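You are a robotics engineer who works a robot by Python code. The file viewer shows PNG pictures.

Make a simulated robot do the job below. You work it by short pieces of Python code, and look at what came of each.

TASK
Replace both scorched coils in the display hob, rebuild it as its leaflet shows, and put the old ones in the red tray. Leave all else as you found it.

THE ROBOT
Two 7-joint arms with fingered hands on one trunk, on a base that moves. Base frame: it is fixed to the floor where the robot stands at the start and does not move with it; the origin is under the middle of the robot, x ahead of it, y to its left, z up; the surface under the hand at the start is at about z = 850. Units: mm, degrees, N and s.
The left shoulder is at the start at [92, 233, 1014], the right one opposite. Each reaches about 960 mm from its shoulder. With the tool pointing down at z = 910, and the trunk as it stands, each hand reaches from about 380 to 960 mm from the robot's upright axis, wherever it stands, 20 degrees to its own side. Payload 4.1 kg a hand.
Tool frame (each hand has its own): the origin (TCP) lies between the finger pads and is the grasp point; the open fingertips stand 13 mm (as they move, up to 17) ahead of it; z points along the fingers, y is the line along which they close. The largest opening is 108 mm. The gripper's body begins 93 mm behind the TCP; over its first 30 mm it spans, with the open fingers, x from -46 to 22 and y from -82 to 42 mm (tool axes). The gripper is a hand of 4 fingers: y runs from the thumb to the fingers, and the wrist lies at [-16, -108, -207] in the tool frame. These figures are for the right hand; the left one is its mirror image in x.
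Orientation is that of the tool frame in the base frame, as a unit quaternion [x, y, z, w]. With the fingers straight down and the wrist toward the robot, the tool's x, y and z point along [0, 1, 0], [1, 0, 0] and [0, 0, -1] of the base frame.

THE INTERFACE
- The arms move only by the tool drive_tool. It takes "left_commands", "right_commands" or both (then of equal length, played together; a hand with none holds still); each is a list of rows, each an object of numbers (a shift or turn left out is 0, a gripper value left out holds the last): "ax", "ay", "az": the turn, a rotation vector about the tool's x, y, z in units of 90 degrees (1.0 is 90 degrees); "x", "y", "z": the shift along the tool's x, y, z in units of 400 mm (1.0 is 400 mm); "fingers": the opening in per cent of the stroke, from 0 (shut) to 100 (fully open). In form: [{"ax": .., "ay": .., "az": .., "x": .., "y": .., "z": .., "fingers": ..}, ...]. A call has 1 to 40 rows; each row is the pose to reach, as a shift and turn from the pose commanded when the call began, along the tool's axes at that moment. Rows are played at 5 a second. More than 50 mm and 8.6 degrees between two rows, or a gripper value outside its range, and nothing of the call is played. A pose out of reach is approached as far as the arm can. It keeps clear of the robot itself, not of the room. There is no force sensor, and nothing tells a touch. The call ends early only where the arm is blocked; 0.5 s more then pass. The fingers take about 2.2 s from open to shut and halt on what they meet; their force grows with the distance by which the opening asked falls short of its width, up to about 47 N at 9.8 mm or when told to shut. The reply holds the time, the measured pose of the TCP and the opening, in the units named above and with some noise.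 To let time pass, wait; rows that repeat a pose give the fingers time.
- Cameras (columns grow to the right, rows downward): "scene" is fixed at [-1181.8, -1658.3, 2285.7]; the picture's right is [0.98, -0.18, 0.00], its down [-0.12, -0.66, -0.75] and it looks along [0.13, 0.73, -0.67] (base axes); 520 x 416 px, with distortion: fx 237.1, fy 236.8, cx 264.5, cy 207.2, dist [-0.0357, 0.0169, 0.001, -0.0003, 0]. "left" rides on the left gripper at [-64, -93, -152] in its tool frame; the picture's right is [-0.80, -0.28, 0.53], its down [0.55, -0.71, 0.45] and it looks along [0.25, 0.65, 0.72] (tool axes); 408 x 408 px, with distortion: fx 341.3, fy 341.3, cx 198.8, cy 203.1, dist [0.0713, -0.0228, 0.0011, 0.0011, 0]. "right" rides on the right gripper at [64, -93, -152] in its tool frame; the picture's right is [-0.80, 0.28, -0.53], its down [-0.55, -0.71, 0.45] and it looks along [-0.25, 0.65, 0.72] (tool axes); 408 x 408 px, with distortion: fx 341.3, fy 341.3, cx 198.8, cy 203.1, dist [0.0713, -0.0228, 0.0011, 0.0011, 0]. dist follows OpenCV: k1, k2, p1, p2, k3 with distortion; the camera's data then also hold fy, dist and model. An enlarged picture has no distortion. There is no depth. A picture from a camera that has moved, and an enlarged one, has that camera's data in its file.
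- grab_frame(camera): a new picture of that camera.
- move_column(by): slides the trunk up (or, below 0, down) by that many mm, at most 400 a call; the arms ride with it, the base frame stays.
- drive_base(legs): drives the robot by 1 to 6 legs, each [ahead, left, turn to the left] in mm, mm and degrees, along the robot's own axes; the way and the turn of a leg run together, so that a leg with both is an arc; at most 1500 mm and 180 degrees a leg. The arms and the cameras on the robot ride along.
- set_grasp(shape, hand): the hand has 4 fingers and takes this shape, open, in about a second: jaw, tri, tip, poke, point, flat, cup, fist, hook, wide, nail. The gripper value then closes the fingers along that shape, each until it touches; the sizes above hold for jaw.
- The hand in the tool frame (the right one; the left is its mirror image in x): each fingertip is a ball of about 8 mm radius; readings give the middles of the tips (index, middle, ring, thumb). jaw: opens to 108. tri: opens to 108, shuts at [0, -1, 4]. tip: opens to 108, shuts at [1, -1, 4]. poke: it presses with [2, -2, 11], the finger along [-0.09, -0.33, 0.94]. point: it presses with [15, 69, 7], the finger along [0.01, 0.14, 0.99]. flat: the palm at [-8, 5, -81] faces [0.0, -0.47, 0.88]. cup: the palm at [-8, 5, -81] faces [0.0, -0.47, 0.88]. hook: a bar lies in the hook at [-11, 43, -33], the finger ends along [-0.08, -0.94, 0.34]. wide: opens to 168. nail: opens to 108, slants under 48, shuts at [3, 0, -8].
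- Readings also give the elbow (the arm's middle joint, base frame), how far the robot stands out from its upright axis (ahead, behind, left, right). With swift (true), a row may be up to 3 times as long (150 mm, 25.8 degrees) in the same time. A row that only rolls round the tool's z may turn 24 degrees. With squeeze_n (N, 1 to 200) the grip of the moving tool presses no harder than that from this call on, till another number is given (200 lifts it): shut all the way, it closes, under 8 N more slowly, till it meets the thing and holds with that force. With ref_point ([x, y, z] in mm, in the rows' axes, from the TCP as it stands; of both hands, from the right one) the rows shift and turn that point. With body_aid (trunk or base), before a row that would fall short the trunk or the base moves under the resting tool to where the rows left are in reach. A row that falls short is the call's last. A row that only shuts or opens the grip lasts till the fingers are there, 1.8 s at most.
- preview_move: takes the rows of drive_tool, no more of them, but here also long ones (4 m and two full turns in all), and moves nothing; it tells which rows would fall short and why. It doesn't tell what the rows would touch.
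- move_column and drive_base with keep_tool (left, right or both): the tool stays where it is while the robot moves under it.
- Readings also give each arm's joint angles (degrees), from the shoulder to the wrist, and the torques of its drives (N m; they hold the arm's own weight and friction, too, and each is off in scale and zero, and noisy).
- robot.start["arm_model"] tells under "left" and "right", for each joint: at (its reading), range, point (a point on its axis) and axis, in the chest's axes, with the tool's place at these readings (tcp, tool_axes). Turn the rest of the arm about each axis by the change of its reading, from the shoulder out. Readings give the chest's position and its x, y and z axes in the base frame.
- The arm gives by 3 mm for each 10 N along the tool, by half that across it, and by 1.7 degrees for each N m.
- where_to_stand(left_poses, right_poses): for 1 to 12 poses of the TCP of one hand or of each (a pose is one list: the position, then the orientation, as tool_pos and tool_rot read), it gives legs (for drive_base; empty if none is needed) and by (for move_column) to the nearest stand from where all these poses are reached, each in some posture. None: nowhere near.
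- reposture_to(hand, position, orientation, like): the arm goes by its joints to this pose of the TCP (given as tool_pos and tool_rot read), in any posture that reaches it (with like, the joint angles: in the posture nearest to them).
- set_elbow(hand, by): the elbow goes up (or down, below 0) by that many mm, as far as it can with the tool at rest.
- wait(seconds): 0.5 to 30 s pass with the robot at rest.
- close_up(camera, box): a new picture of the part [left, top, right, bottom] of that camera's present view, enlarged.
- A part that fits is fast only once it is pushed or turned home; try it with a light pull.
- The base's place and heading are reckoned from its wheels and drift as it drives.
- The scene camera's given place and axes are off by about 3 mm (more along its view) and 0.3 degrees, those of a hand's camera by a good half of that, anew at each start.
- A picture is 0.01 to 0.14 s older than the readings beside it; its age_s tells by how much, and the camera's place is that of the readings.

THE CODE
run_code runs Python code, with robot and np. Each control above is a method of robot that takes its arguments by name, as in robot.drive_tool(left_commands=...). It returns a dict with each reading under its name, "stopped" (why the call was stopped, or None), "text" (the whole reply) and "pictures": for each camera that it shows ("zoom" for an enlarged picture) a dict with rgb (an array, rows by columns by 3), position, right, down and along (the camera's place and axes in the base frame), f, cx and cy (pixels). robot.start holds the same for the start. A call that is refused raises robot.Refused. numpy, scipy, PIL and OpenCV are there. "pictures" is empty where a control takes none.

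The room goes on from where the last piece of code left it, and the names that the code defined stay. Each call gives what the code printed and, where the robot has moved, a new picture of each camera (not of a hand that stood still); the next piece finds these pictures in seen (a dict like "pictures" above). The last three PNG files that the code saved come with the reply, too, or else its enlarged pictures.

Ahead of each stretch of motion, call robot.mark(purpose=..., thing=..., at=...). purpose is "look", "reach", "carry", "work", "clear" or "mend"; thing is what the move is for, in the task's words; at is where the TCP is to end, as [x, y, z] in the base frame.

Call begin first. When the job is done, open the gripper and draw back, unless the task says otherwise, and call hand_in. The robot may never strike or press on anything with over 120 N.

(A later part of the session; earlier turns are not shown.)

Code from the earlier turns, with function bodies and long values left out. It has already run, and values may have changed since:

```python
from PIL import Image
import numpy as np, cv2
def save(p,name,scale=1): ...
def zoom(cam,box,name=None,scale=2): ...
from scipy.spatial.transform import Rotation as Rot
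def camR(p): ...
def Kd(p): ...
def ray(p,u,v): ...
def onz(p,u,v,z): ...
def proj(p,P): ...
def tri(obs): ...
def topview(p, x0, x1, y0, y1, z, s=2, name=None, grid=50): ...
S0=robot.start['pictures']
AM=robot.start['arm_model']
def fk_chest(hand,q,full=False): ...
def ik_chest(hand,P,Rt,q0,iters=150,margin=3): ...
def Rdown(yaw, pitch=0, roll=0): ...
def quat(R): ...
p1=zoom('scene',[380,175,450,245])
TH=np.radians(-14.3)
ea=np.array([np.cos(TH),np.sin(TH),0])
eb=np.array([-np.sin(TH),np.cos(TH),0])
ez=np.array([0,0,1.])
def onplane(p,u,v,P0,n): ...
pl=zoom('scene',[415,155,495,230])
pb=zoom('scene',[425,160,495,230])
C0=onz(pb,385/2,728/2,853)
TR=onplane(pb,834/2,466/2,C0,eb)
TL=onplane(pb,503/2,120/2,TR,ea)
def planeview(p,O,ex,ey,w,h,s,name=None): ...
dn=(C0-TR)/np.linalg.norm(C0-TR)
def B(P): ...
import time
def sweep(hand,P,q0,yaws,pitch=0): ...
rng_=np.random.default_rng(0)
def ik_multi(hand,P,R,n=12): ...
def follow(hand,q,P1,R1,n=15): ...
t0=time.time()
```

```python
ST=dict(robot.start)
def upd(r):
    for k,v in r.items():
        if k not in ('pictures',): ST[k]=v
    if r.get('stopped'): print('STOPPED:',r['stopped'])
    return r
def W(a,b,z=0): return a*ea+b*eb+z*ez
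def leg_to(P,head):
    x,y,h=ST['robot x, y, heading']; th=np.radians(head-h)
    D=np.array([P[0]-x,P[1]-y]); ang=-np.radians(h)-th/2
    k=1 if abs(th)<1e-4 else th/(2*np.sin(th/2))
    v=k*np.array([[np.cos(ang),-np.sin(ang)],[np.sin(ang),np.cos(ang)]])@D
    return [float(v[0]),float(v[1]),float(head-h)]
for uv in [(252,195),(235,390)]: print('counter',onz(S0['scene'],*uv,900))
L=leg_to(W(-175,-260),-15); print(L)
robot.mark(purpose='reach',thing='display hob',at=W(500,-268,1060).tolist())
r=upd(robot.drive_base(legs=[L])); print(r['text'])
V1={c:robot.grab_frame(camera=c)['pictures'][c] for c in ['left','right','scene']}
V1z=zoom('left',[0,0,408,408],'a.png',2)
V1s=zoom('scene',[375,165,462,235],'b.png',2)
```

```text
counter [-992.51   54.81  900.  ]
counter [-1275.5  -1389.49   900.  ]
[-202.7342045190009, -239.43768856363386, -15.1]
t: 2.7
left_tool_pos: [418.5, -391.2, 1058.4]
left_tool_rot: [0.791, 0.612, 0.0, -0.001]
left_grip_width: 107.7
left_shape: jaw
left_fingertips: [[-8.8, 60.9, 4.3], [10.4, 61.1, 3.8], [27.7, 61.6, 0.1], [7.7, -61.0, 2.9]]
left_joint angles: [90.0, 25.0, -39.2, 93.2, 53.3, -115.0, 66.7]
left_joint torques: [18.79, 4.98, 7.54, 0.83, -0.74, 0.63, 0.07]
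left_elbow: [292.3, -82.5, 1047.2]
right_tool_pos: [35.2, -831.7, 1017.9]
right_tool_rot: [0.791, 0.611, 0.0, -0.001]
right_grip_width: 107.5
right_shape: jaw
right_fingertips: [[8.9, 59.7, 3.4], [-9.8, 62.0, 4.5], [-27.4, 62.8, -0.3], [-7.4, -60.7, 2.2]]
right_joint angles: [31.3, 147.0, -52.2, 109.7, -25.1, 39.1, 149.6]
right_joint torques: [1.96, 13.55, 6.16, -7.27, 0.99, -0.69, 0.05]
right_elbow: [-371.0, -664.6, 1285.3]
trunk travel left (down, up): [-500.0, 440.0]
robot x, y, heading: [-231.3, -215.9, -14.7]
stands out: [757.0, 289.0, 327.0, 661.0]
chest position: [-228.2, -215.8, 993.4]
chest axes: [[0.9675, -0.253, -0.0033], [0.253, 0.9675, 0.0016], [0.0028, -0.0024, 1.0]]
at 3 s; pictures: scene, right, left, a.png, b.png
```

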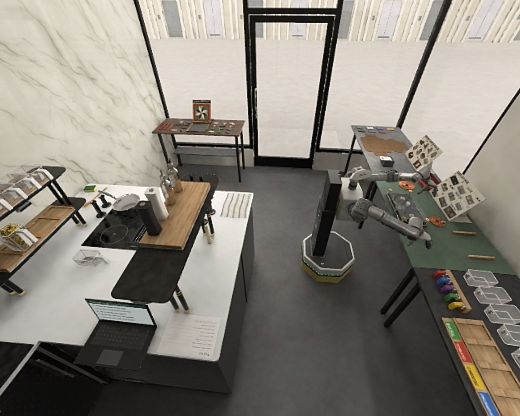

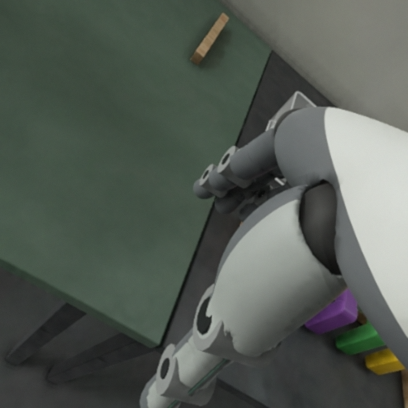

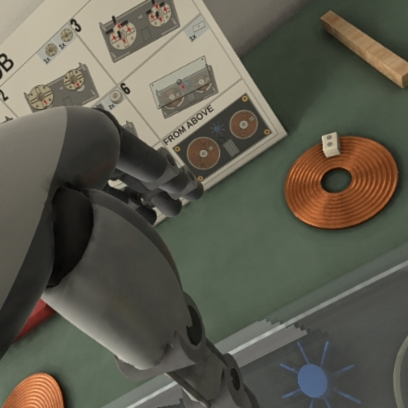

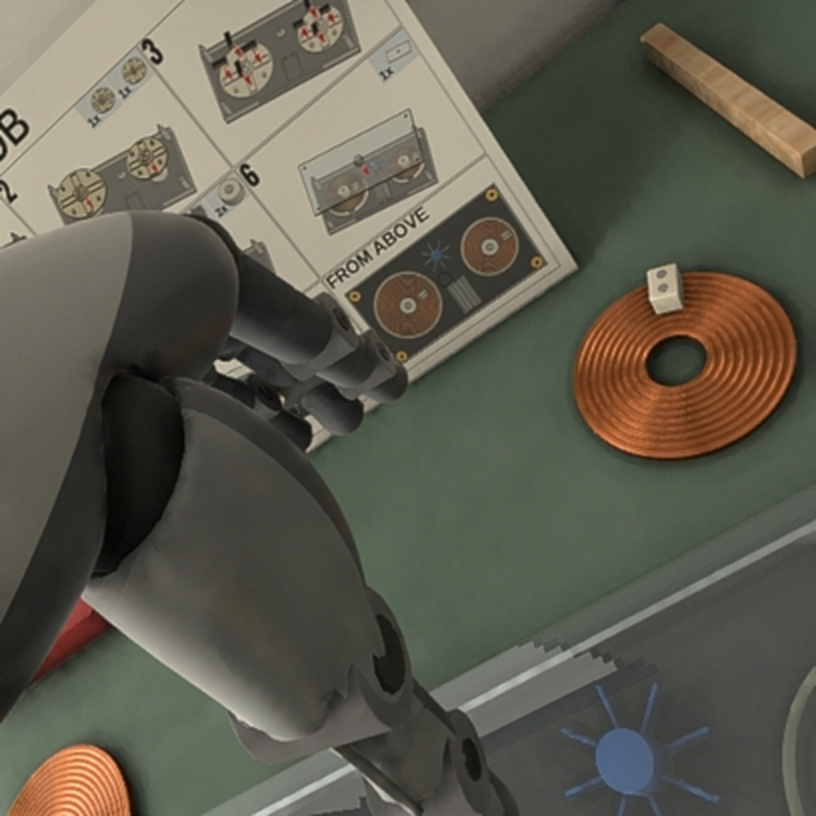

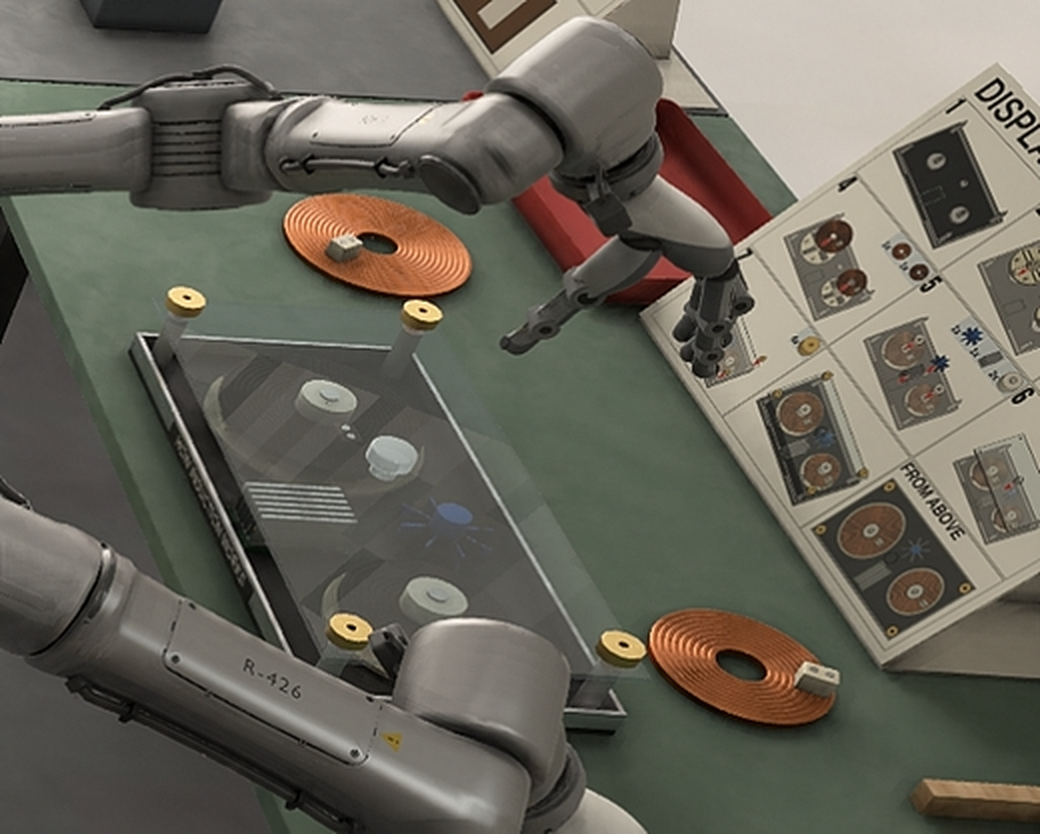

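```python
robot.mark(purpose='reach',thing='display hob',at=[418,-391,1318])
r=upd(robot.move_column(by=260)); print(r['text'])
V2={c:robot.grab_frame(camera=c)['pictures'][c] for c in ['left','right','scene']}
V2z=zoom('left',[0,0,408,408],'a.png',2.4)
V2s=zoom('scene',[375,165,462,235],'b.png',2)
pl2=zoom('scene',[422,158,492,228])
planeview(pl2,TL,-eb,dn,np.linalg.norm(TL-TR),np.linalg.norm(C0-TR),3,'c.png');
```

```text
t: 6.5
left_tool_pos: [420.0, -391.7, 1318.4]
left_tool_rot: [0.791, 0.612, 0.0, -0.002]
left_grip_width: 107.7
left_shape: jaw
left_fingertips: [[-8.8, 60.9, 4.3], [10.4, 61.1, 3.8], [27.7, 61.6, 0.1], [7.7, -61.0, 2.9]]
left_joint angles: [90.2, 25.0, -39.0, 93.1, 53.4, -115.2, 66.7]
left_joint torques: [19.49, 4.7, 7.24, 1.85, -0.76, 0.42, 0.06]
left_elbow: [292.0, -85.7, 1306.3]
right_tool_pos: [36.2, -831.5, 1276.5]
right_tool_rot: [0.791, 0.611, 0.0, -0.001]
right_grip_width: 107.5
right_shape: jaw
right_fingertips: [[8.9, 59.7, 3.4], [-9.8, 62.0, 4.5], [-27.4, 62.8, -0.3], [-7.4, -60.7, 2.2]]
right_joint angles: [31.3, 147.3, -52.1, 109.6, -24.8, 39.4, 149.5]
right_joint torques: [2.46, 13.58, 6.04, -7.23, 1.06, -0.68, 0.2]
right_elbow: [-371.7, -665.6, 1539.7]
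trunk travel left (down, up): [-760.0, 180.0]
robot x, y, heading: [-231.2, -215.9, -14.7]
stands out: [757.0, 289.0, 325.0, 661.0]
chest position: [-228.1, -215.5, 1250.9]
chest axes: [[0.9675, -0.2529, -0.0033], [0.2529, 0.9675, 0.0021], [0.0027, -0.0028, 1.0]]
at 6 s; pictures: scene, right, left, a.png, b.png, c.png
```

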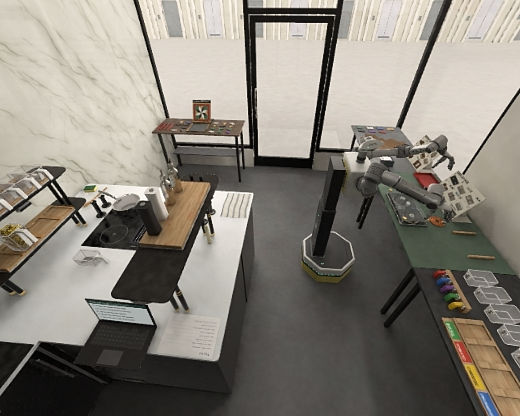

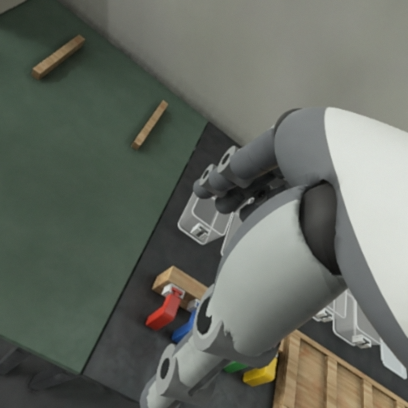

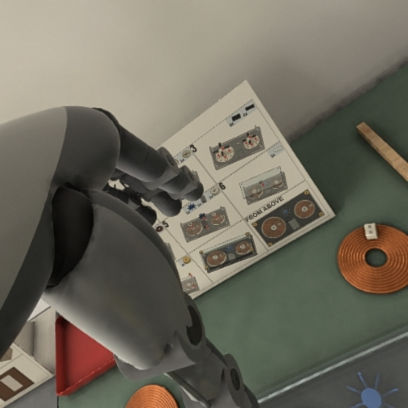

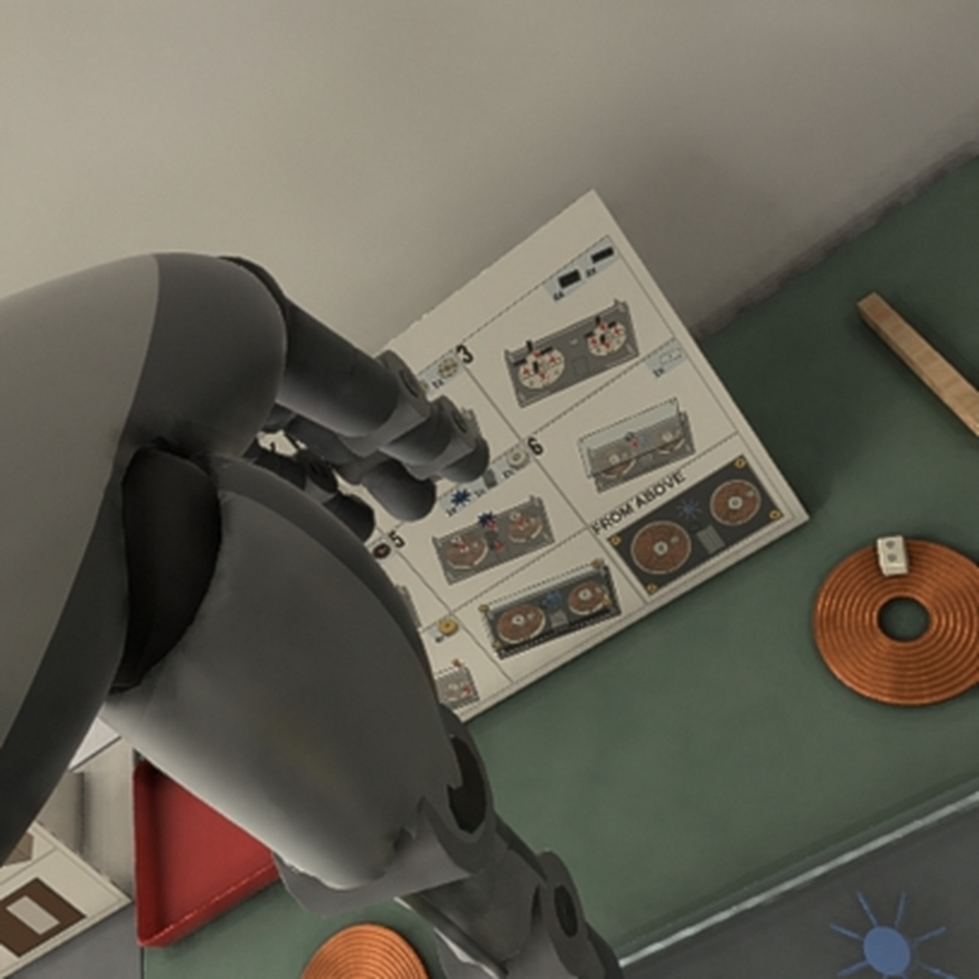

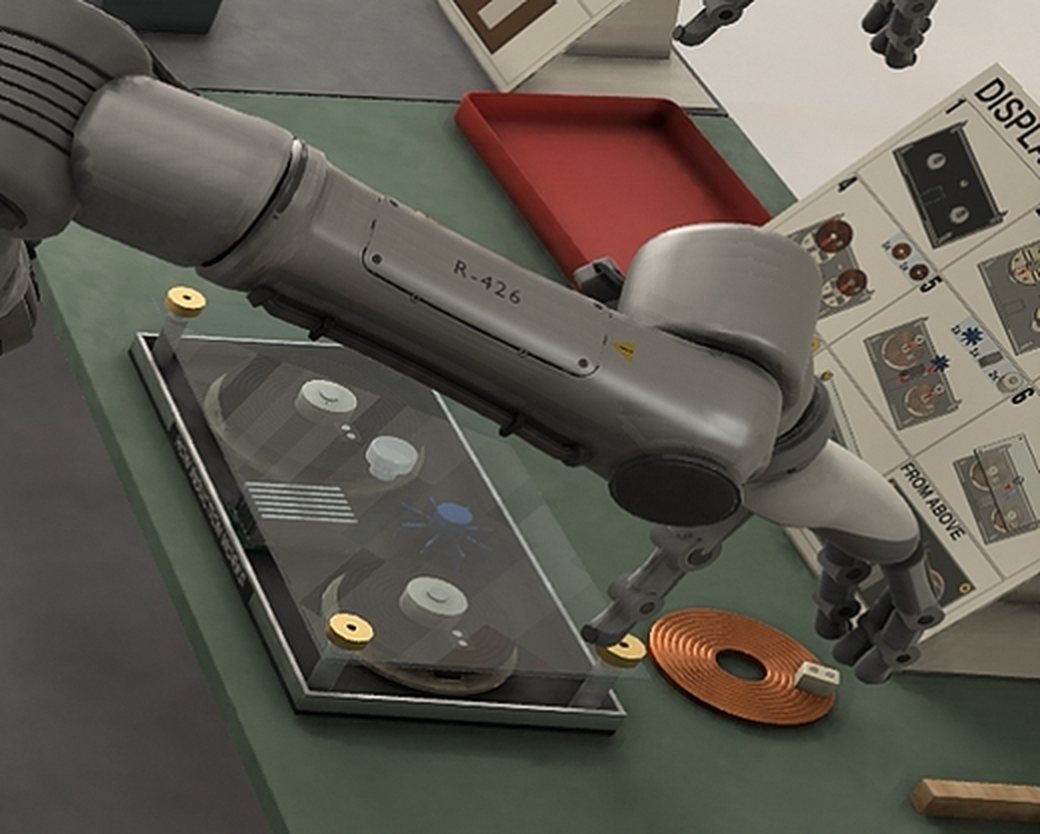

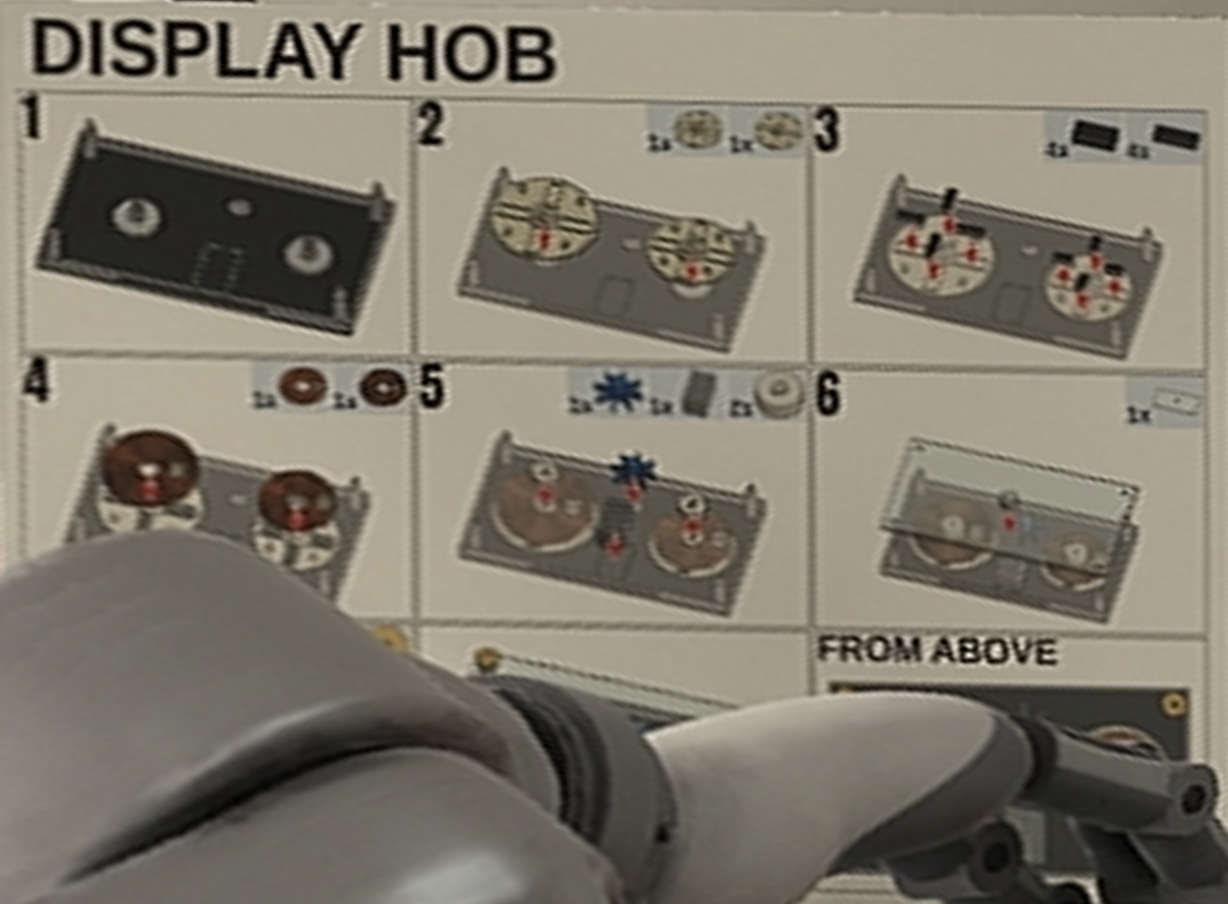

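```python
zoom('left',[160,245,220,305],'a.png',2.4)
zoom('left',[175,185,240,250],'b.png',2.4)
for nm,uv,z in [('NL',(186,297),925),('FL',(421,312),925),('NR',(351,627),925),('FR',(622,646),925),('knob',(391,450),940),('capL',(326,394),900),('capR',(433,594),900),('newL',(376,242),856),('blkL',(344,241),870),('newS',(740,664),856),('blkS',(818,671),870)]:
    print(nm,onz(V1s,uv[0]/2,uv[1]/2,z),B(onz(V1s,uv[0]/2,uv[1]/2,z)))
print(tri([(V1z,676/2,360/2),(V2z,903/2.4,617/2.4),]), tri([(V1z,676/2,360/2),(V2z,903/2.4,617/2.4),(V1s,370,332)]))
print(V1z['rgb'].shape)
```

```text
NL [ 310.62 -124.03  925.  ] [331.6 -43.5 925. ]
FL [ 486.05 -175.68  925.  ] [514.4 -50.2 925. ]
NR [ 206.99 -494.7   925.  ] [ 322.8 -428.2  925. ]
FR [ 382.9  -545.67  925.  ] [ 505.8 -434.2  925. ]
knob [ 338.33 -340.53  940.  ] [ 412.  -246.4  940. ]
capL [ 375.39 -230.66  900.  ] [ 420.7 -130.8  900. ]
capR [ 312.7 -452.7  900. ] [ 414.8 -361.4  900. ]
newL [595.05  -3.55 856.  ] [577.5 143.5 856. ]
blkL [551.24 -13.54 870.  ] [537.5 123.  870. ]
newS [ 534.62 -521.27  856.  ] [ 646.8 -373.1  856. ]
blkS [ 568.33 -548.73  870.  ] [ 686.3 -391.4  870. ]
(array([ 528.67, -528.07,  847.44]), [0.16, 0.16]) (array([ 523.63, -525.86,  861.62]), [3.17, 0.28, 3.04])
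(408, 408, 3)
at 6 s; pictures: a.png, b.png
```

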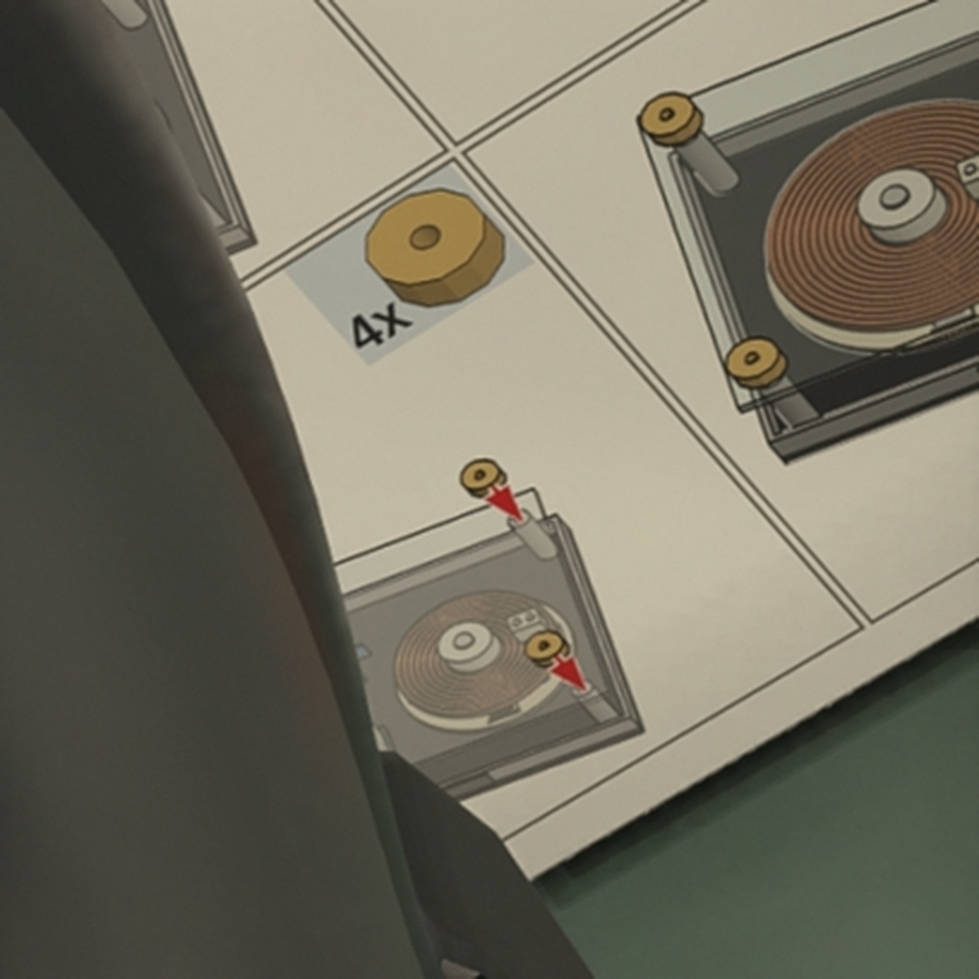

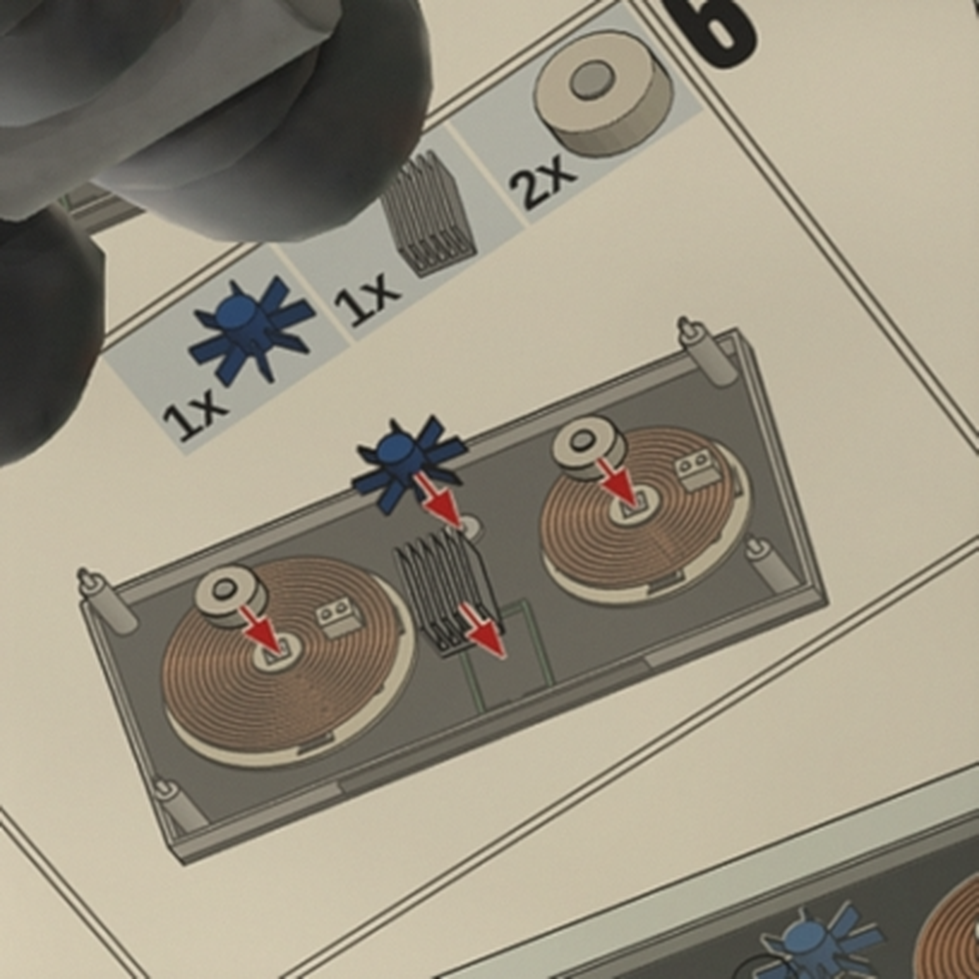

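```python
zoom('left',[205,203,231,229],'a.png',2.4)
zoom('left',[205,120,275,190],'b.png',2.4)
zoom('left',[245,180,335,270],'c.png',2.4)
```

```text
at 6 s; pictures: a.png, b.png, c.png
```

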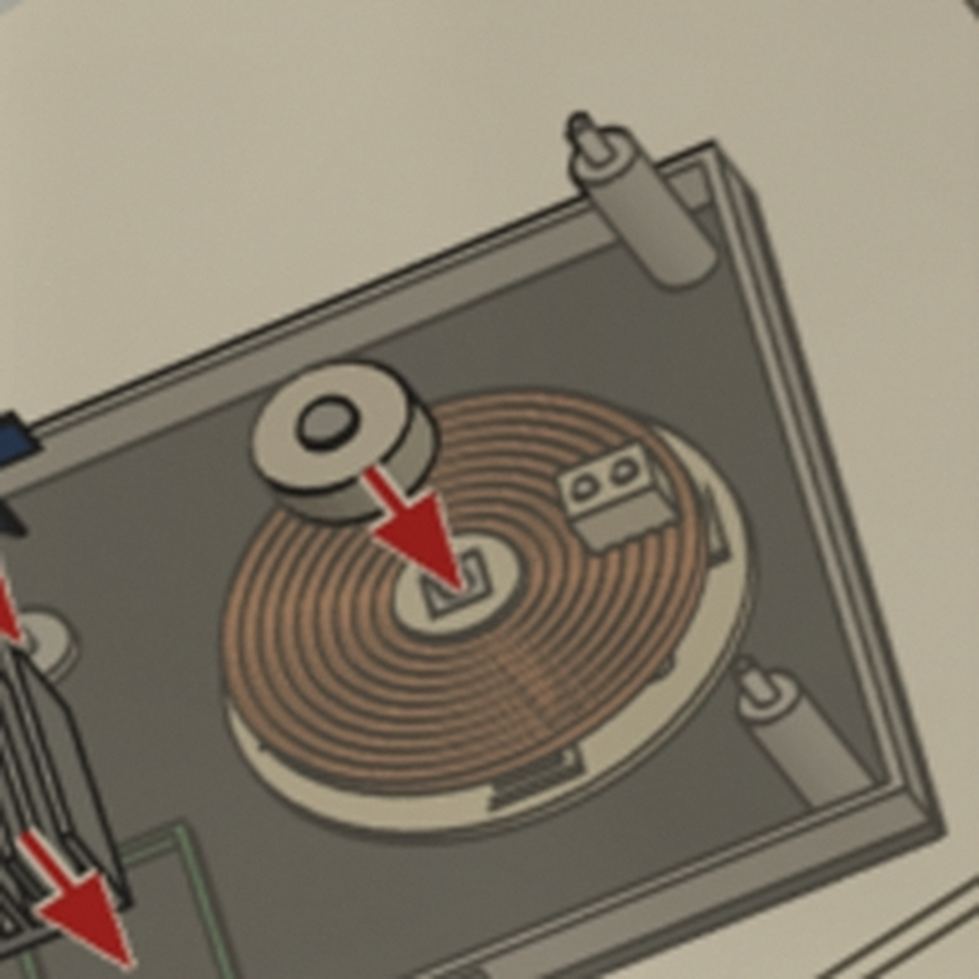

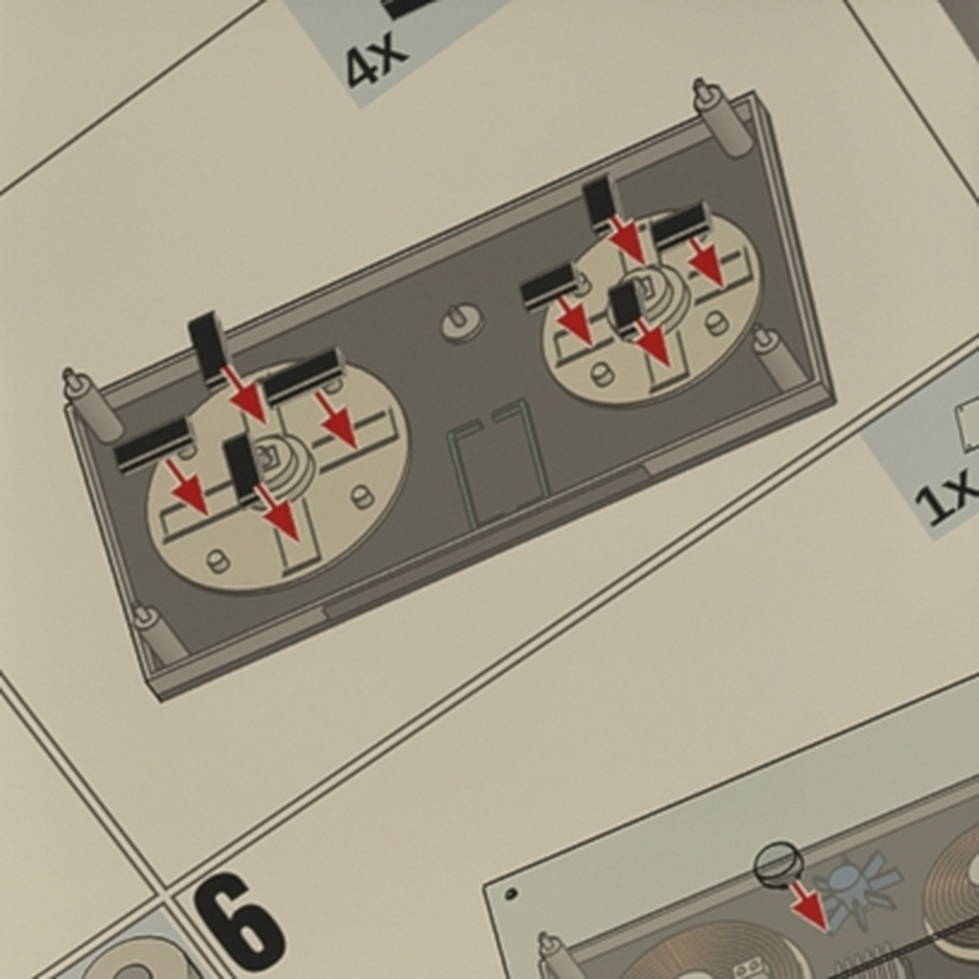

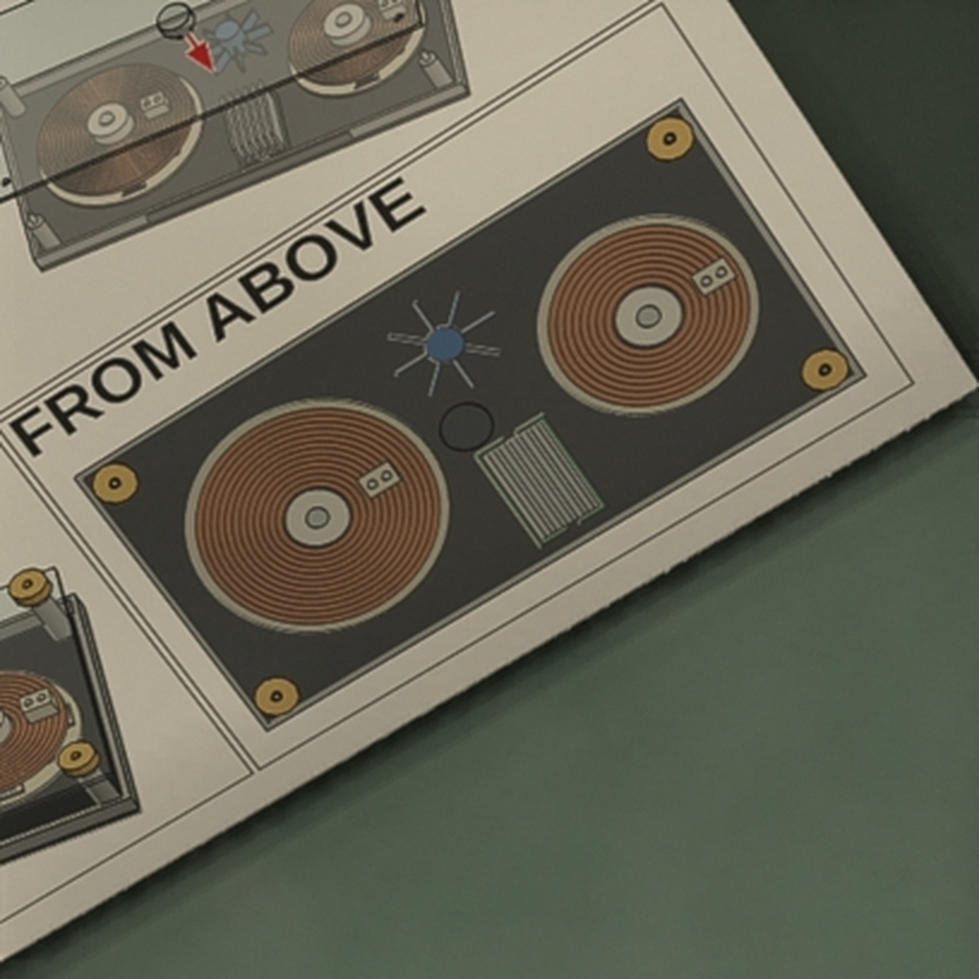

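```python
from scipy.spatial.transform import Slerp
from scipy.ndimage import gaussian_filter1d
HD=-14.7
def RB(yaw=0,pitch=0,roll=0): return Rdown(HD+yaw,pitch,roll)
def meas(hand,r=None):
    r=r or ST
    return np.array(r[hand+'_tool_pos'],float),Rot.from_quat(r[hand+'_tool_rot']).as_matrix()
CMD={h:meas(h) for h in ['left','right']}
GR={'left':100.,'right':100.}
def dense(hand,wps,v,w,rnd):
    P,R=CMD[hand]; g=GR[hand]
    Ps=[P];Qs=[Rot.from_matrix(R).as_quat()];Gs=[g]
    ds=0.05
    for wp in wps:
        P1=np.array(wp[0],float) if wp[0] is not None else P
        R1=wp[1] if len(wp)>1 and wp[1] is not None else R
        g1=wp[2] if len(wp)>2 and wp[2] is not None else g
        vv=wp[3] if len(wp)>3 else v
        rv=Rot.from_matrix(R1@R.T).as_rotvec()
        T=max(np.linalg.norm(P1-P)/vv,np.degrees(np.linalg.norm(rv))/w,abs(g1-g)/12,ds)
        n=int(np.ceil(T/ds))
        for s in np.arange(1,n+1)/n:
            q=Rot.from_matrix(Rot.from_rotvec(rv*s).as_matrix()@R).as_quat()
            if q@Qs[-1]<0:q=-q
            Ps.append(P+(P1-P)*s);Qs.append(q);Gs.append(g+(g1-g)*s)
        P,R,g=P1,R1,g1
    A=np.c_[np.array(Ps),np.array(Qs),Gs]
    if rnd>0:
        k=int(rnd/ds); pad=2*k
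        A=np.vstack([np.repeat(A[:1],pad,0),A,np.repeat(A[-1:],pad,0)])
        ker=np.hanning(2*k+3)[1:-1]; ker/=ker.sum()
        A=np.stack([np.convolve(A[:,j],ker,'valid') for j in range(8)],1)
    return A,(len(A)-1)*ds
def rows_from(hand,A,n):
    P0,R_0=CMD[hand]; rows=[]; poses=[]
    for i in range(1,n+1):
        x=i/n*(len(A)-1); j=min(int(x),len(A)-2); a=A[j]+(A[j+1]-A[j])*(x-j)
        R=Rot.from_quat(a[3:7]).as_matrix()
        rows.append(mkrow(hand,a[:3],R,a[7])); poses.append((a[:3],R,a[7]))
    return rows,poses
def mkrow(hand,P,R,g):
    P0,R_0=CMD[hand]
    d=R_0.T@(np.array(P)-P0)/400; rv=np.degrees(Rot.from_matrix(R_0.T@R).as_rotvec())/90
    return dict(x=float(d[0]),y=float(d[1]),z=float(d[2]),ax=float(rv[0]),ay=float(rv[1]),az=float(rv[2]),fingers=float(np.clip(g,0,100)))
def report(hands):
    for h in hands:
        P,R=meas(h); Pc,Rc=CMD[h]
        print(h,'B',B(P),'meas-cmd',(P-Pc).round(2),'rot',np.degrees(Rot.from_matrix(R@Rc.T).as_rotvec()).round(2),'w',ST[h+'_grip_width'],'q',np.round(ST[h+'_joint angles']).astype(int).tolist())
LOG=[]
def go(left=None,right=None,v=42,w=7.5,rnd=1.0,hold=0,preview=False,quiet=False,**kw):
    D={h:dense(h,wp,v,w,rnd) for h,wp in (('left',left),('right',right)) if wp}
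    n=max(1,int(np.ceil(max(d[1] for d in D.values())-1e-6)))
    RW={h:rows_from(h,D[h][0],n) for h in D}
    if preview:
        idx=sorted(set(np.linspace(0,n-1,min(n,40)).round().astype(int)))
        r=robot.preview_move(**{h+'_commands':[RW[h][0][i] for i in idx] for h in RW}); print(n,'rows;',r['text']); return r
    poses={h:RW[h][1]+[RW[h][1][-1]]*hold for h in RW}; n+=hold
    for s in range(0,n,40):
        args={h+'_commands':[mkrow(h,*p) for p in poses[h][s:s+40]] for h in poses}
        r=upd(robot.drive_tool(**args,**kw))
        for h in poses:
            p=poses[h][s:s+40][-1]; CMD[h]=(p[0].copy(),p[1].copy()); GR[h]=float(p[2])
        LOG.append({k:v_ for k,v_ in r.items() if k!='pictures'})
        if r.get('stopped'): print(r['text']); break
    if not quiet: report(D.keys())
    return r
def chest():
    return np.array(ST['chest position']),np.array(ST['chest axes']).T
def to_chest(P,R):
    c,C=chest(); return C.T@(np.array(P)-c),C.T@R
def fk(hand,q):
    c,C=chest(); P,R,pts,_=fk_chest(hand,q,True); return C@P+c,C@R,pts@C.T+c
NUT={'NL':W(331.6,-43.5,925),'FL':W(514.4,-50.2,925),'NR':W(322.8,-428.2,925),'FR':W(505.8,-434.2,925)}
Pt=NUT['FR']+[0,0,130]; Rt=RB(15)
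qt,ok=ik_chest('right',*to_chest(Pt,Rt),[45,45,-50,110,30,-80,65]); print(qt,ok)
q0=np.array(ST['right_joint angles'])
for s in np.linspace(0,1,11):
    P,R,pts=fk('right',q0+(qt-q0)*s); print(B(P),R[:,2].round(2),B(pts[3]),B(pts[5]))
go(right=[(Pt,Rt)],preview=True)
go(left=[(NUT['FL']+[0,0,130],RB(-15))],preview=True);
```

```text
[ 55.47  49.52 -46.01 113.82  48.56 -81.94  50.6 ] True
[ 236.9 -795.1 1280.7] [ 0.  0. -1.] [-194.1 -736.2 1540.8] [ 128.6 -810.7 1487.7]
[ 309.9 -776.4 1279.8] [ 0.24  0.02 -0.97] [-171.1 -783.6 1503. ] [ 159.7 -818.2 1454.6]
[ 374.2 -760.4 1283.9] [ 0.44  0.03 -0.9 ] [-141.1 -822.2 1460.8] [ 193.5 -817.  1421.6]
[ 429.8 -747.8 1284.7] [ 0.58  0.03 -0.81] [-104.8 -850.5 1415.7] [ 228.9 -806.8 1389.6]
[ 477.4 -735.5 1275.3] [ 0.66  0.01 -0.75] [ -63.4 -867.7 1369.6] [ 265.  -786.9 1359.3]
[ 517.  -717.4 1252.3] [ 0.67 -0.01 -0.74] [ -18.3 -873.2 1324.1] [ 300.4 -757.3 1331.8]
[ 546.7 -687.4 1216.2] [ 0.63 -0.02 -0.77] [  29.1 -866.7 1280.6] [ 333.5 -717.8 1307.9]
[ 563.4 -641.5 1171.5] [ 0.54 -0.01 -0.84] [  76.8 -848.4 1240.6] [ 362.4 -669.  1288.3]
[ 563.3 -580.1 1125.1] [ 0.39  0.02 -0.92] [ 122.9 -818.9 1205. ] [ 385.2 -611.7 1273.9]
[ 543.9 -508.3 1084.4] [ 0.2   0.03 -0.98] [ 165.7 -779.1 1174.8] [ 400.1 -547.1 1265. ]
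[ 505.8 -434.2 1055. ] [-0. -0. -1.] [ 203.1 -730.2 1150.4] [ 405.2 -477.2 1262. ]
14 rows; right hand would fall short: row 8, 9, 10, 11, 12, 13, 14 (row 8: joint 2, 7 at its end (1 is at the shoulder); short by 43.0 mm and 1.0 degrees; another posture of the arm reaches the last pose; with body_aid the robot looks for a place from which the rows are in reach)
right fingertips at the last pose, as now bent (base frame): [[442.0, -536.0, 1054.0], [444.0, -555.0, 1054.0], [444.0, -573.0, 1058.0], [321.0, -553.0, 1056.0]]
11 rows; every row is in reach
left fingertips at the last pose, as now bent (base frame): [[534.0, -213.0, 1053.0], [543.0, -196.0, 1053.0], [553.0, -181.0, 1056.0], [436.0, -138.0, 1054.0]]
at 6 s; pictures: scene
```

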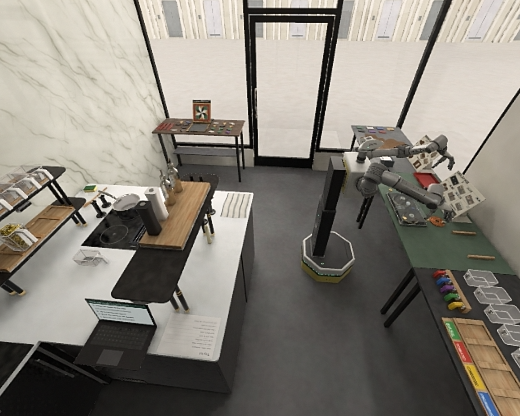

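```python
def snap(cam): return robot.grab_frame(camera=cam)['pictures'][cam]
def zat(cam,P,half=34,name=None,scale=2.4,base=None):
    base=base or snap(cam); u,v=proj(base,P)[0]
    Wd=base['rgb'].shape[1]; Hd=base['rgb'].shape[0]
    u=np.clip(u,half,Wd-half); v=np.clip(v,half,Hd-half)
    return zoom(cam,[round(u-half),round(v-half),round(u+half),round(v+half)],name,scale)
def sync(hand,n=1):
    CMD[hand]=meas(hand)
robot.mark(purpose='reach',thing='far left nut',at=(NUT['FL']+[0,0,130]).tolist())
go(left=[(NUT['FL']+[0,0,130],RB(-15))])
robot.mark(purpose='reach',thing='far right nut',at=Pt.tolist())
r=upd(robot.reposture_to(hand='right',position=Pt.tolist(),orientation=quat(Rt),like=[45,40,-42,113,35,-88,50])); print(r['text'])
CMD['right']=(Pt.copy(),Rt.copy()); report(['left','right'])
V3={c:snap(c) for c in ['left','right']}
V3zl=zat('left',NUT['FL'],34,'a.png'); V3zr=zat('right',NUT['FR'],34,'b.png')
```

```text
left B [ 514.6  -49.8 1056.6] meas-cmd [0.24 0.3  1.6 ] rot [-0.1  -0.06  0.11] w 107.7 q [55, 58, -48, 114, 53, -75, 49]
t: 14.3
left_tool_pos: [485.8, -173.8, 1056.8]
left_tool_rot: [0.864, 0.503, 0.0, 0.001]
left_grip_width: 107.7
left_shape: jaw
left_fingertips: [[-8.8, 60.9, 4.3], [10.4, 61.1, 3.8], [27.7, 61.6, 0.1], [7.7, -61.0, 2.9]]
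left_joint angles: [55.5, 58.3, -48.2, 114.3, 53.2, -74.5, 48.8]
left_joint torques: [15.24, 7.04, 9.49, 2.13, -0.84, 0.94, -0.01]
left_elbow: [234.2, 188.9, 1185.7]
right_tool_pos: [383.2, -546.3, 1055.7]
right_tool_rot: [0.705, 0.709, 0.002, 0.001]
right_grip_width: 107.6
right_shape: jaw
right_fingertips: [[8.9, 59.7, 3.4], [-9.8, 62.0, 4.5], [-27.4, 62.8, -0.3], [-7.4, -60.7, 2.2]]
right_joint angles: [49.8, 42.5, -36.2, 114.0, 43.8, -89.5, 44.5]
right_joint torques: [20.14, 7.42, 7.81, 2.71, -1.52, 0.48, 0.09]
right_elbow: [19.2, -732.8, 1104.6]
trunk travel left (down, up): [-760.0, 180.0]
robot x, y, heading: [-231.2, -215.9, -14.6]
stands out: [768.0, 289.0, 583.0, 520.0]
chest position: [-225.8, -214.4, 1253.8]
chest axes: [[0.9675, -0.2529, -0.0044], [0.2529, 0.9675, -0.0002], [0.0043, -0.0009, 1.0]]
left B [ 513.7  -48.4 1056.8] meas-cmd [-0.26  1.9   1.8 ] rot [-0.1  -0.06  0.11] w 107.7 q [56, 58, -48, 114, 53, -74, 49]
right B [ 506.3 -434.7 1055.7] meas-cmd [ 0.32 -0.62  0.7 ] rot [ 0.08 -0.24  0.02] w 107.6 q [50, 42, -36, 114, 44, -90, 44]
at 14 s; pictures: scene, right, left, a.png, b.png
```

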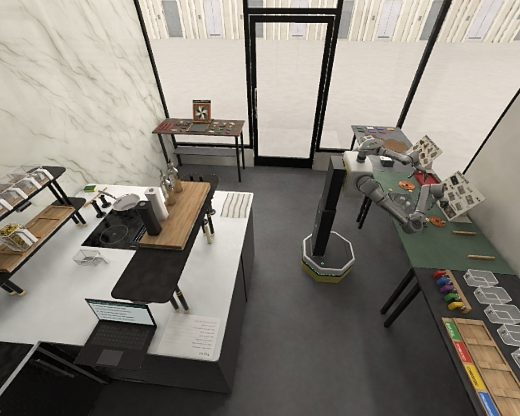

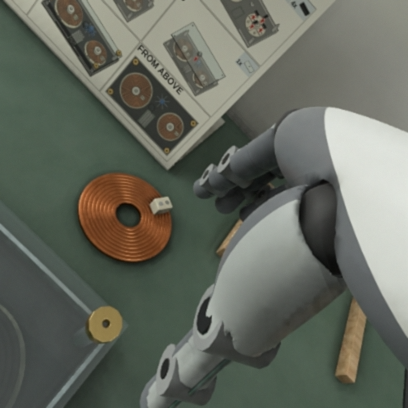

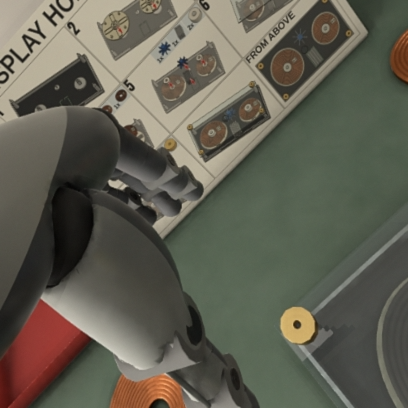

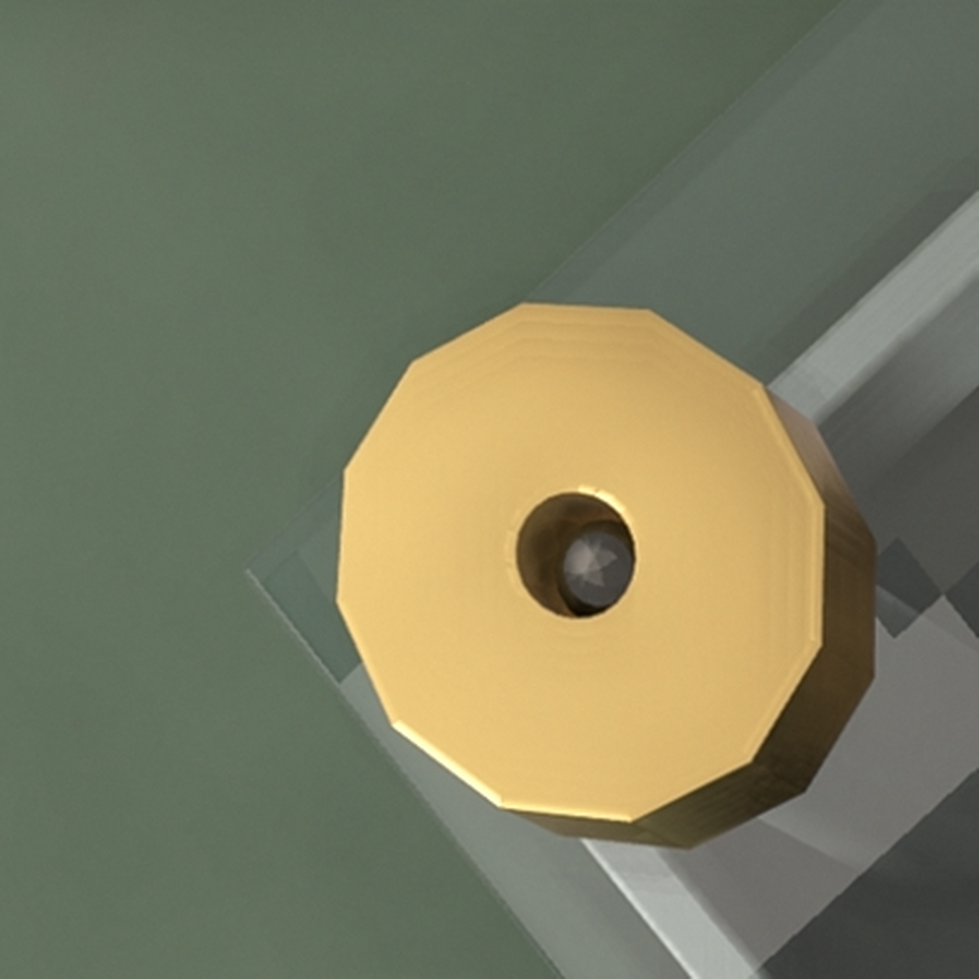

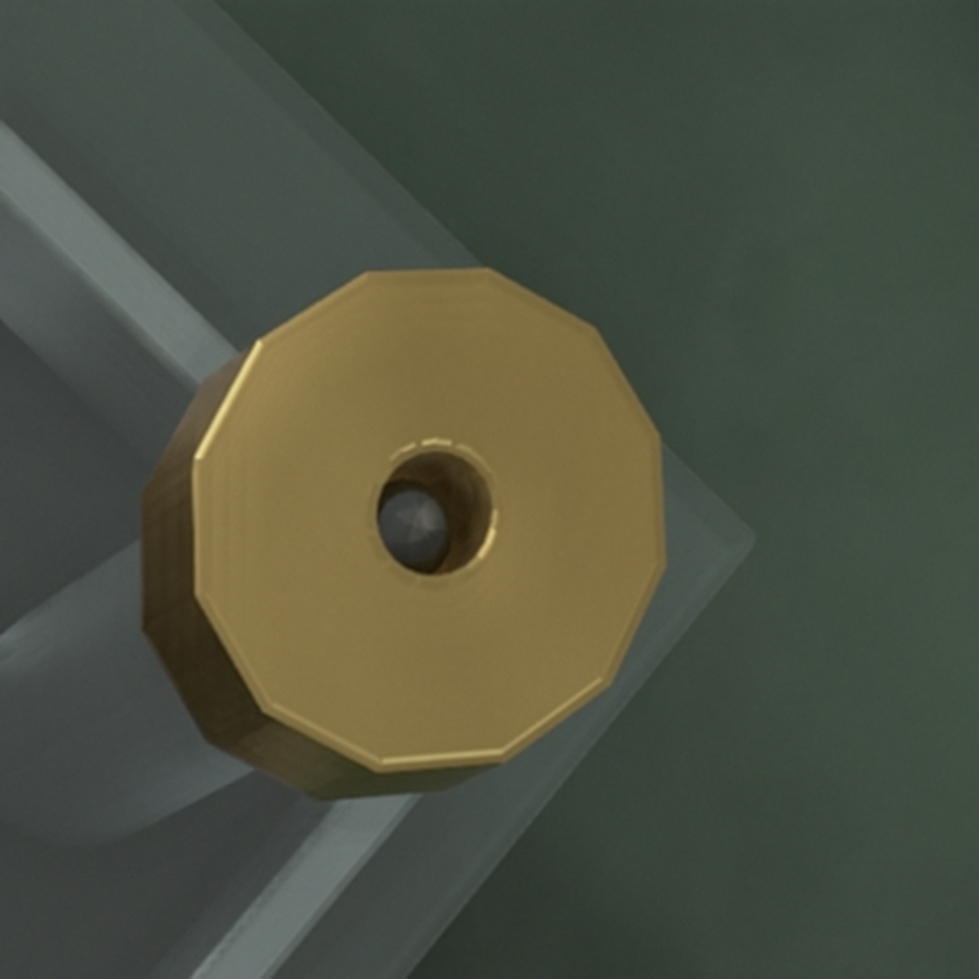

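```python
def px(p,u,v,s=2.4): return (p,(u+0.5)/s-0.5,(v+0.5)/s-0.5)
print('FL',onz(*px(V3zl,577,555),925),'FR',onz(*px(V3zr,435,513),925))
NUT['FL']=onz(*px(V3zl,577,555),925); NUT['FR']=onz(*px(V3zr,435,513),925)
robot.mark(purpose='reach',thing='far nuts',at=(NUT['FL']+[0,0,40]).tolist())
for h in ['left','right']:
    r=upd(robot.set_grasp(shape='tri',hand=h)); GR[h]=100.; print(r[h+'_fingertips'])
go(left=[(NUT['FL']+[0,0,40],RB(-15),48)],right=[(NUT['FR']+[0,0,40],RB(15),48)],v=25)
print(ST['text'])
V4={c:snap(c) for c in ['left','right']}
V4zl=zat('left',NUT['FL'],45,'a.png'); V4zr=zat('right',NUT['FR'],45,'b.png')
```

```text
FL [ 480.16 -175.9   925.  ] FR [ 380.62 -543.66  925.  ]
[[-10.0, 61.0, 3.8], [10.4, 61.1, 3.8], [27.1, -8.3, -54.1], [7.7, -61.0, 2.9]]
[[9.5, 60.9, 3.7], [-9.8, 62.0, 4.5], [-27.5, -8.0, -53.7], [-7.4, -60.7, 2.2]]
left B [508.9 -50.5 967. ] meas-cmd [0.54 1.3  2.  ] rot [-0.1  -0.06  0.11] w 52.5 q [48, 55, -52, 112, 43, -68, 50]
right B [ 502.2 -432.8  964.9] meas-cmd [-0.92  0.26 -0.1 ] rot [ 0.08 -0.24  0.02] w 49.9 q [42, 40, -40, 111, 35, -81, 44]
t: 18.6
left_tool_pos: [480.7, -174.6, 967.0]
left_tool_rot: [0.864, 0.503, 0.0, 0.001]
left_grip_width: 52.5
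left_shape: tri
left_fingertips: [[-8.7, 33.3, 4.1], [9.5, 34.5, 3.8], [26.8, -7.6, -58.4], [2.2, -34.6, 3.0]]
left_joint angles: [47.5, 54.8, -51.6, 112.1, 43.3, -68.5, 49.5]
left_joint torques: [15.74, 7.19, 9.42, 3.99, -0.77, 0.78, 0.01]
left_elbow: [218.4, 189.4, 1128.3]
right_tool_pos: [379.7, -543.4, 964.9]
right_tool_rot: [0.705, 0.709, 0.002, 0.001]
right_grip_width: 49.9
right_shape: tri
right_fingertips: [[9.1, 33.8, 5.1], [-9.9, 33.1, 4.3], [-27.3, -7.4, -59.1], [-2.8, -33.9, 3.1]]
right_joint angles: [42.0, 40.2, -40.4, 111.3, 35.3, -81.3, 43.6]
right_joint torques: [19.65, 7.45, 7.63, 3.44, -1.53, 0.53, 0.12]
right_elbow: [-11.2, -724.0, 1058.4]
left joints allow a turn about the tool's z of: [200.0, -120.0]
right joints allow a turn about the tool's z of: [120.0, -210.0]
trunk travel left (down, up): [-760.0, 180.0]
robot x, y, heading: [-231.2, -215.9, -14.7]
stands out: [752.0, 289.0, 578.0, 517.0]
chest position: [-226.0, -214.3, 1253.8]
chest axes: [[0.9675, -0.2529, -0.0043], [0.2529, 0.9675, -0.0003], [0.0042, -0.0008, 1.0]]
at 19 s; pictures: scene, right, left, a.png, b.png
```

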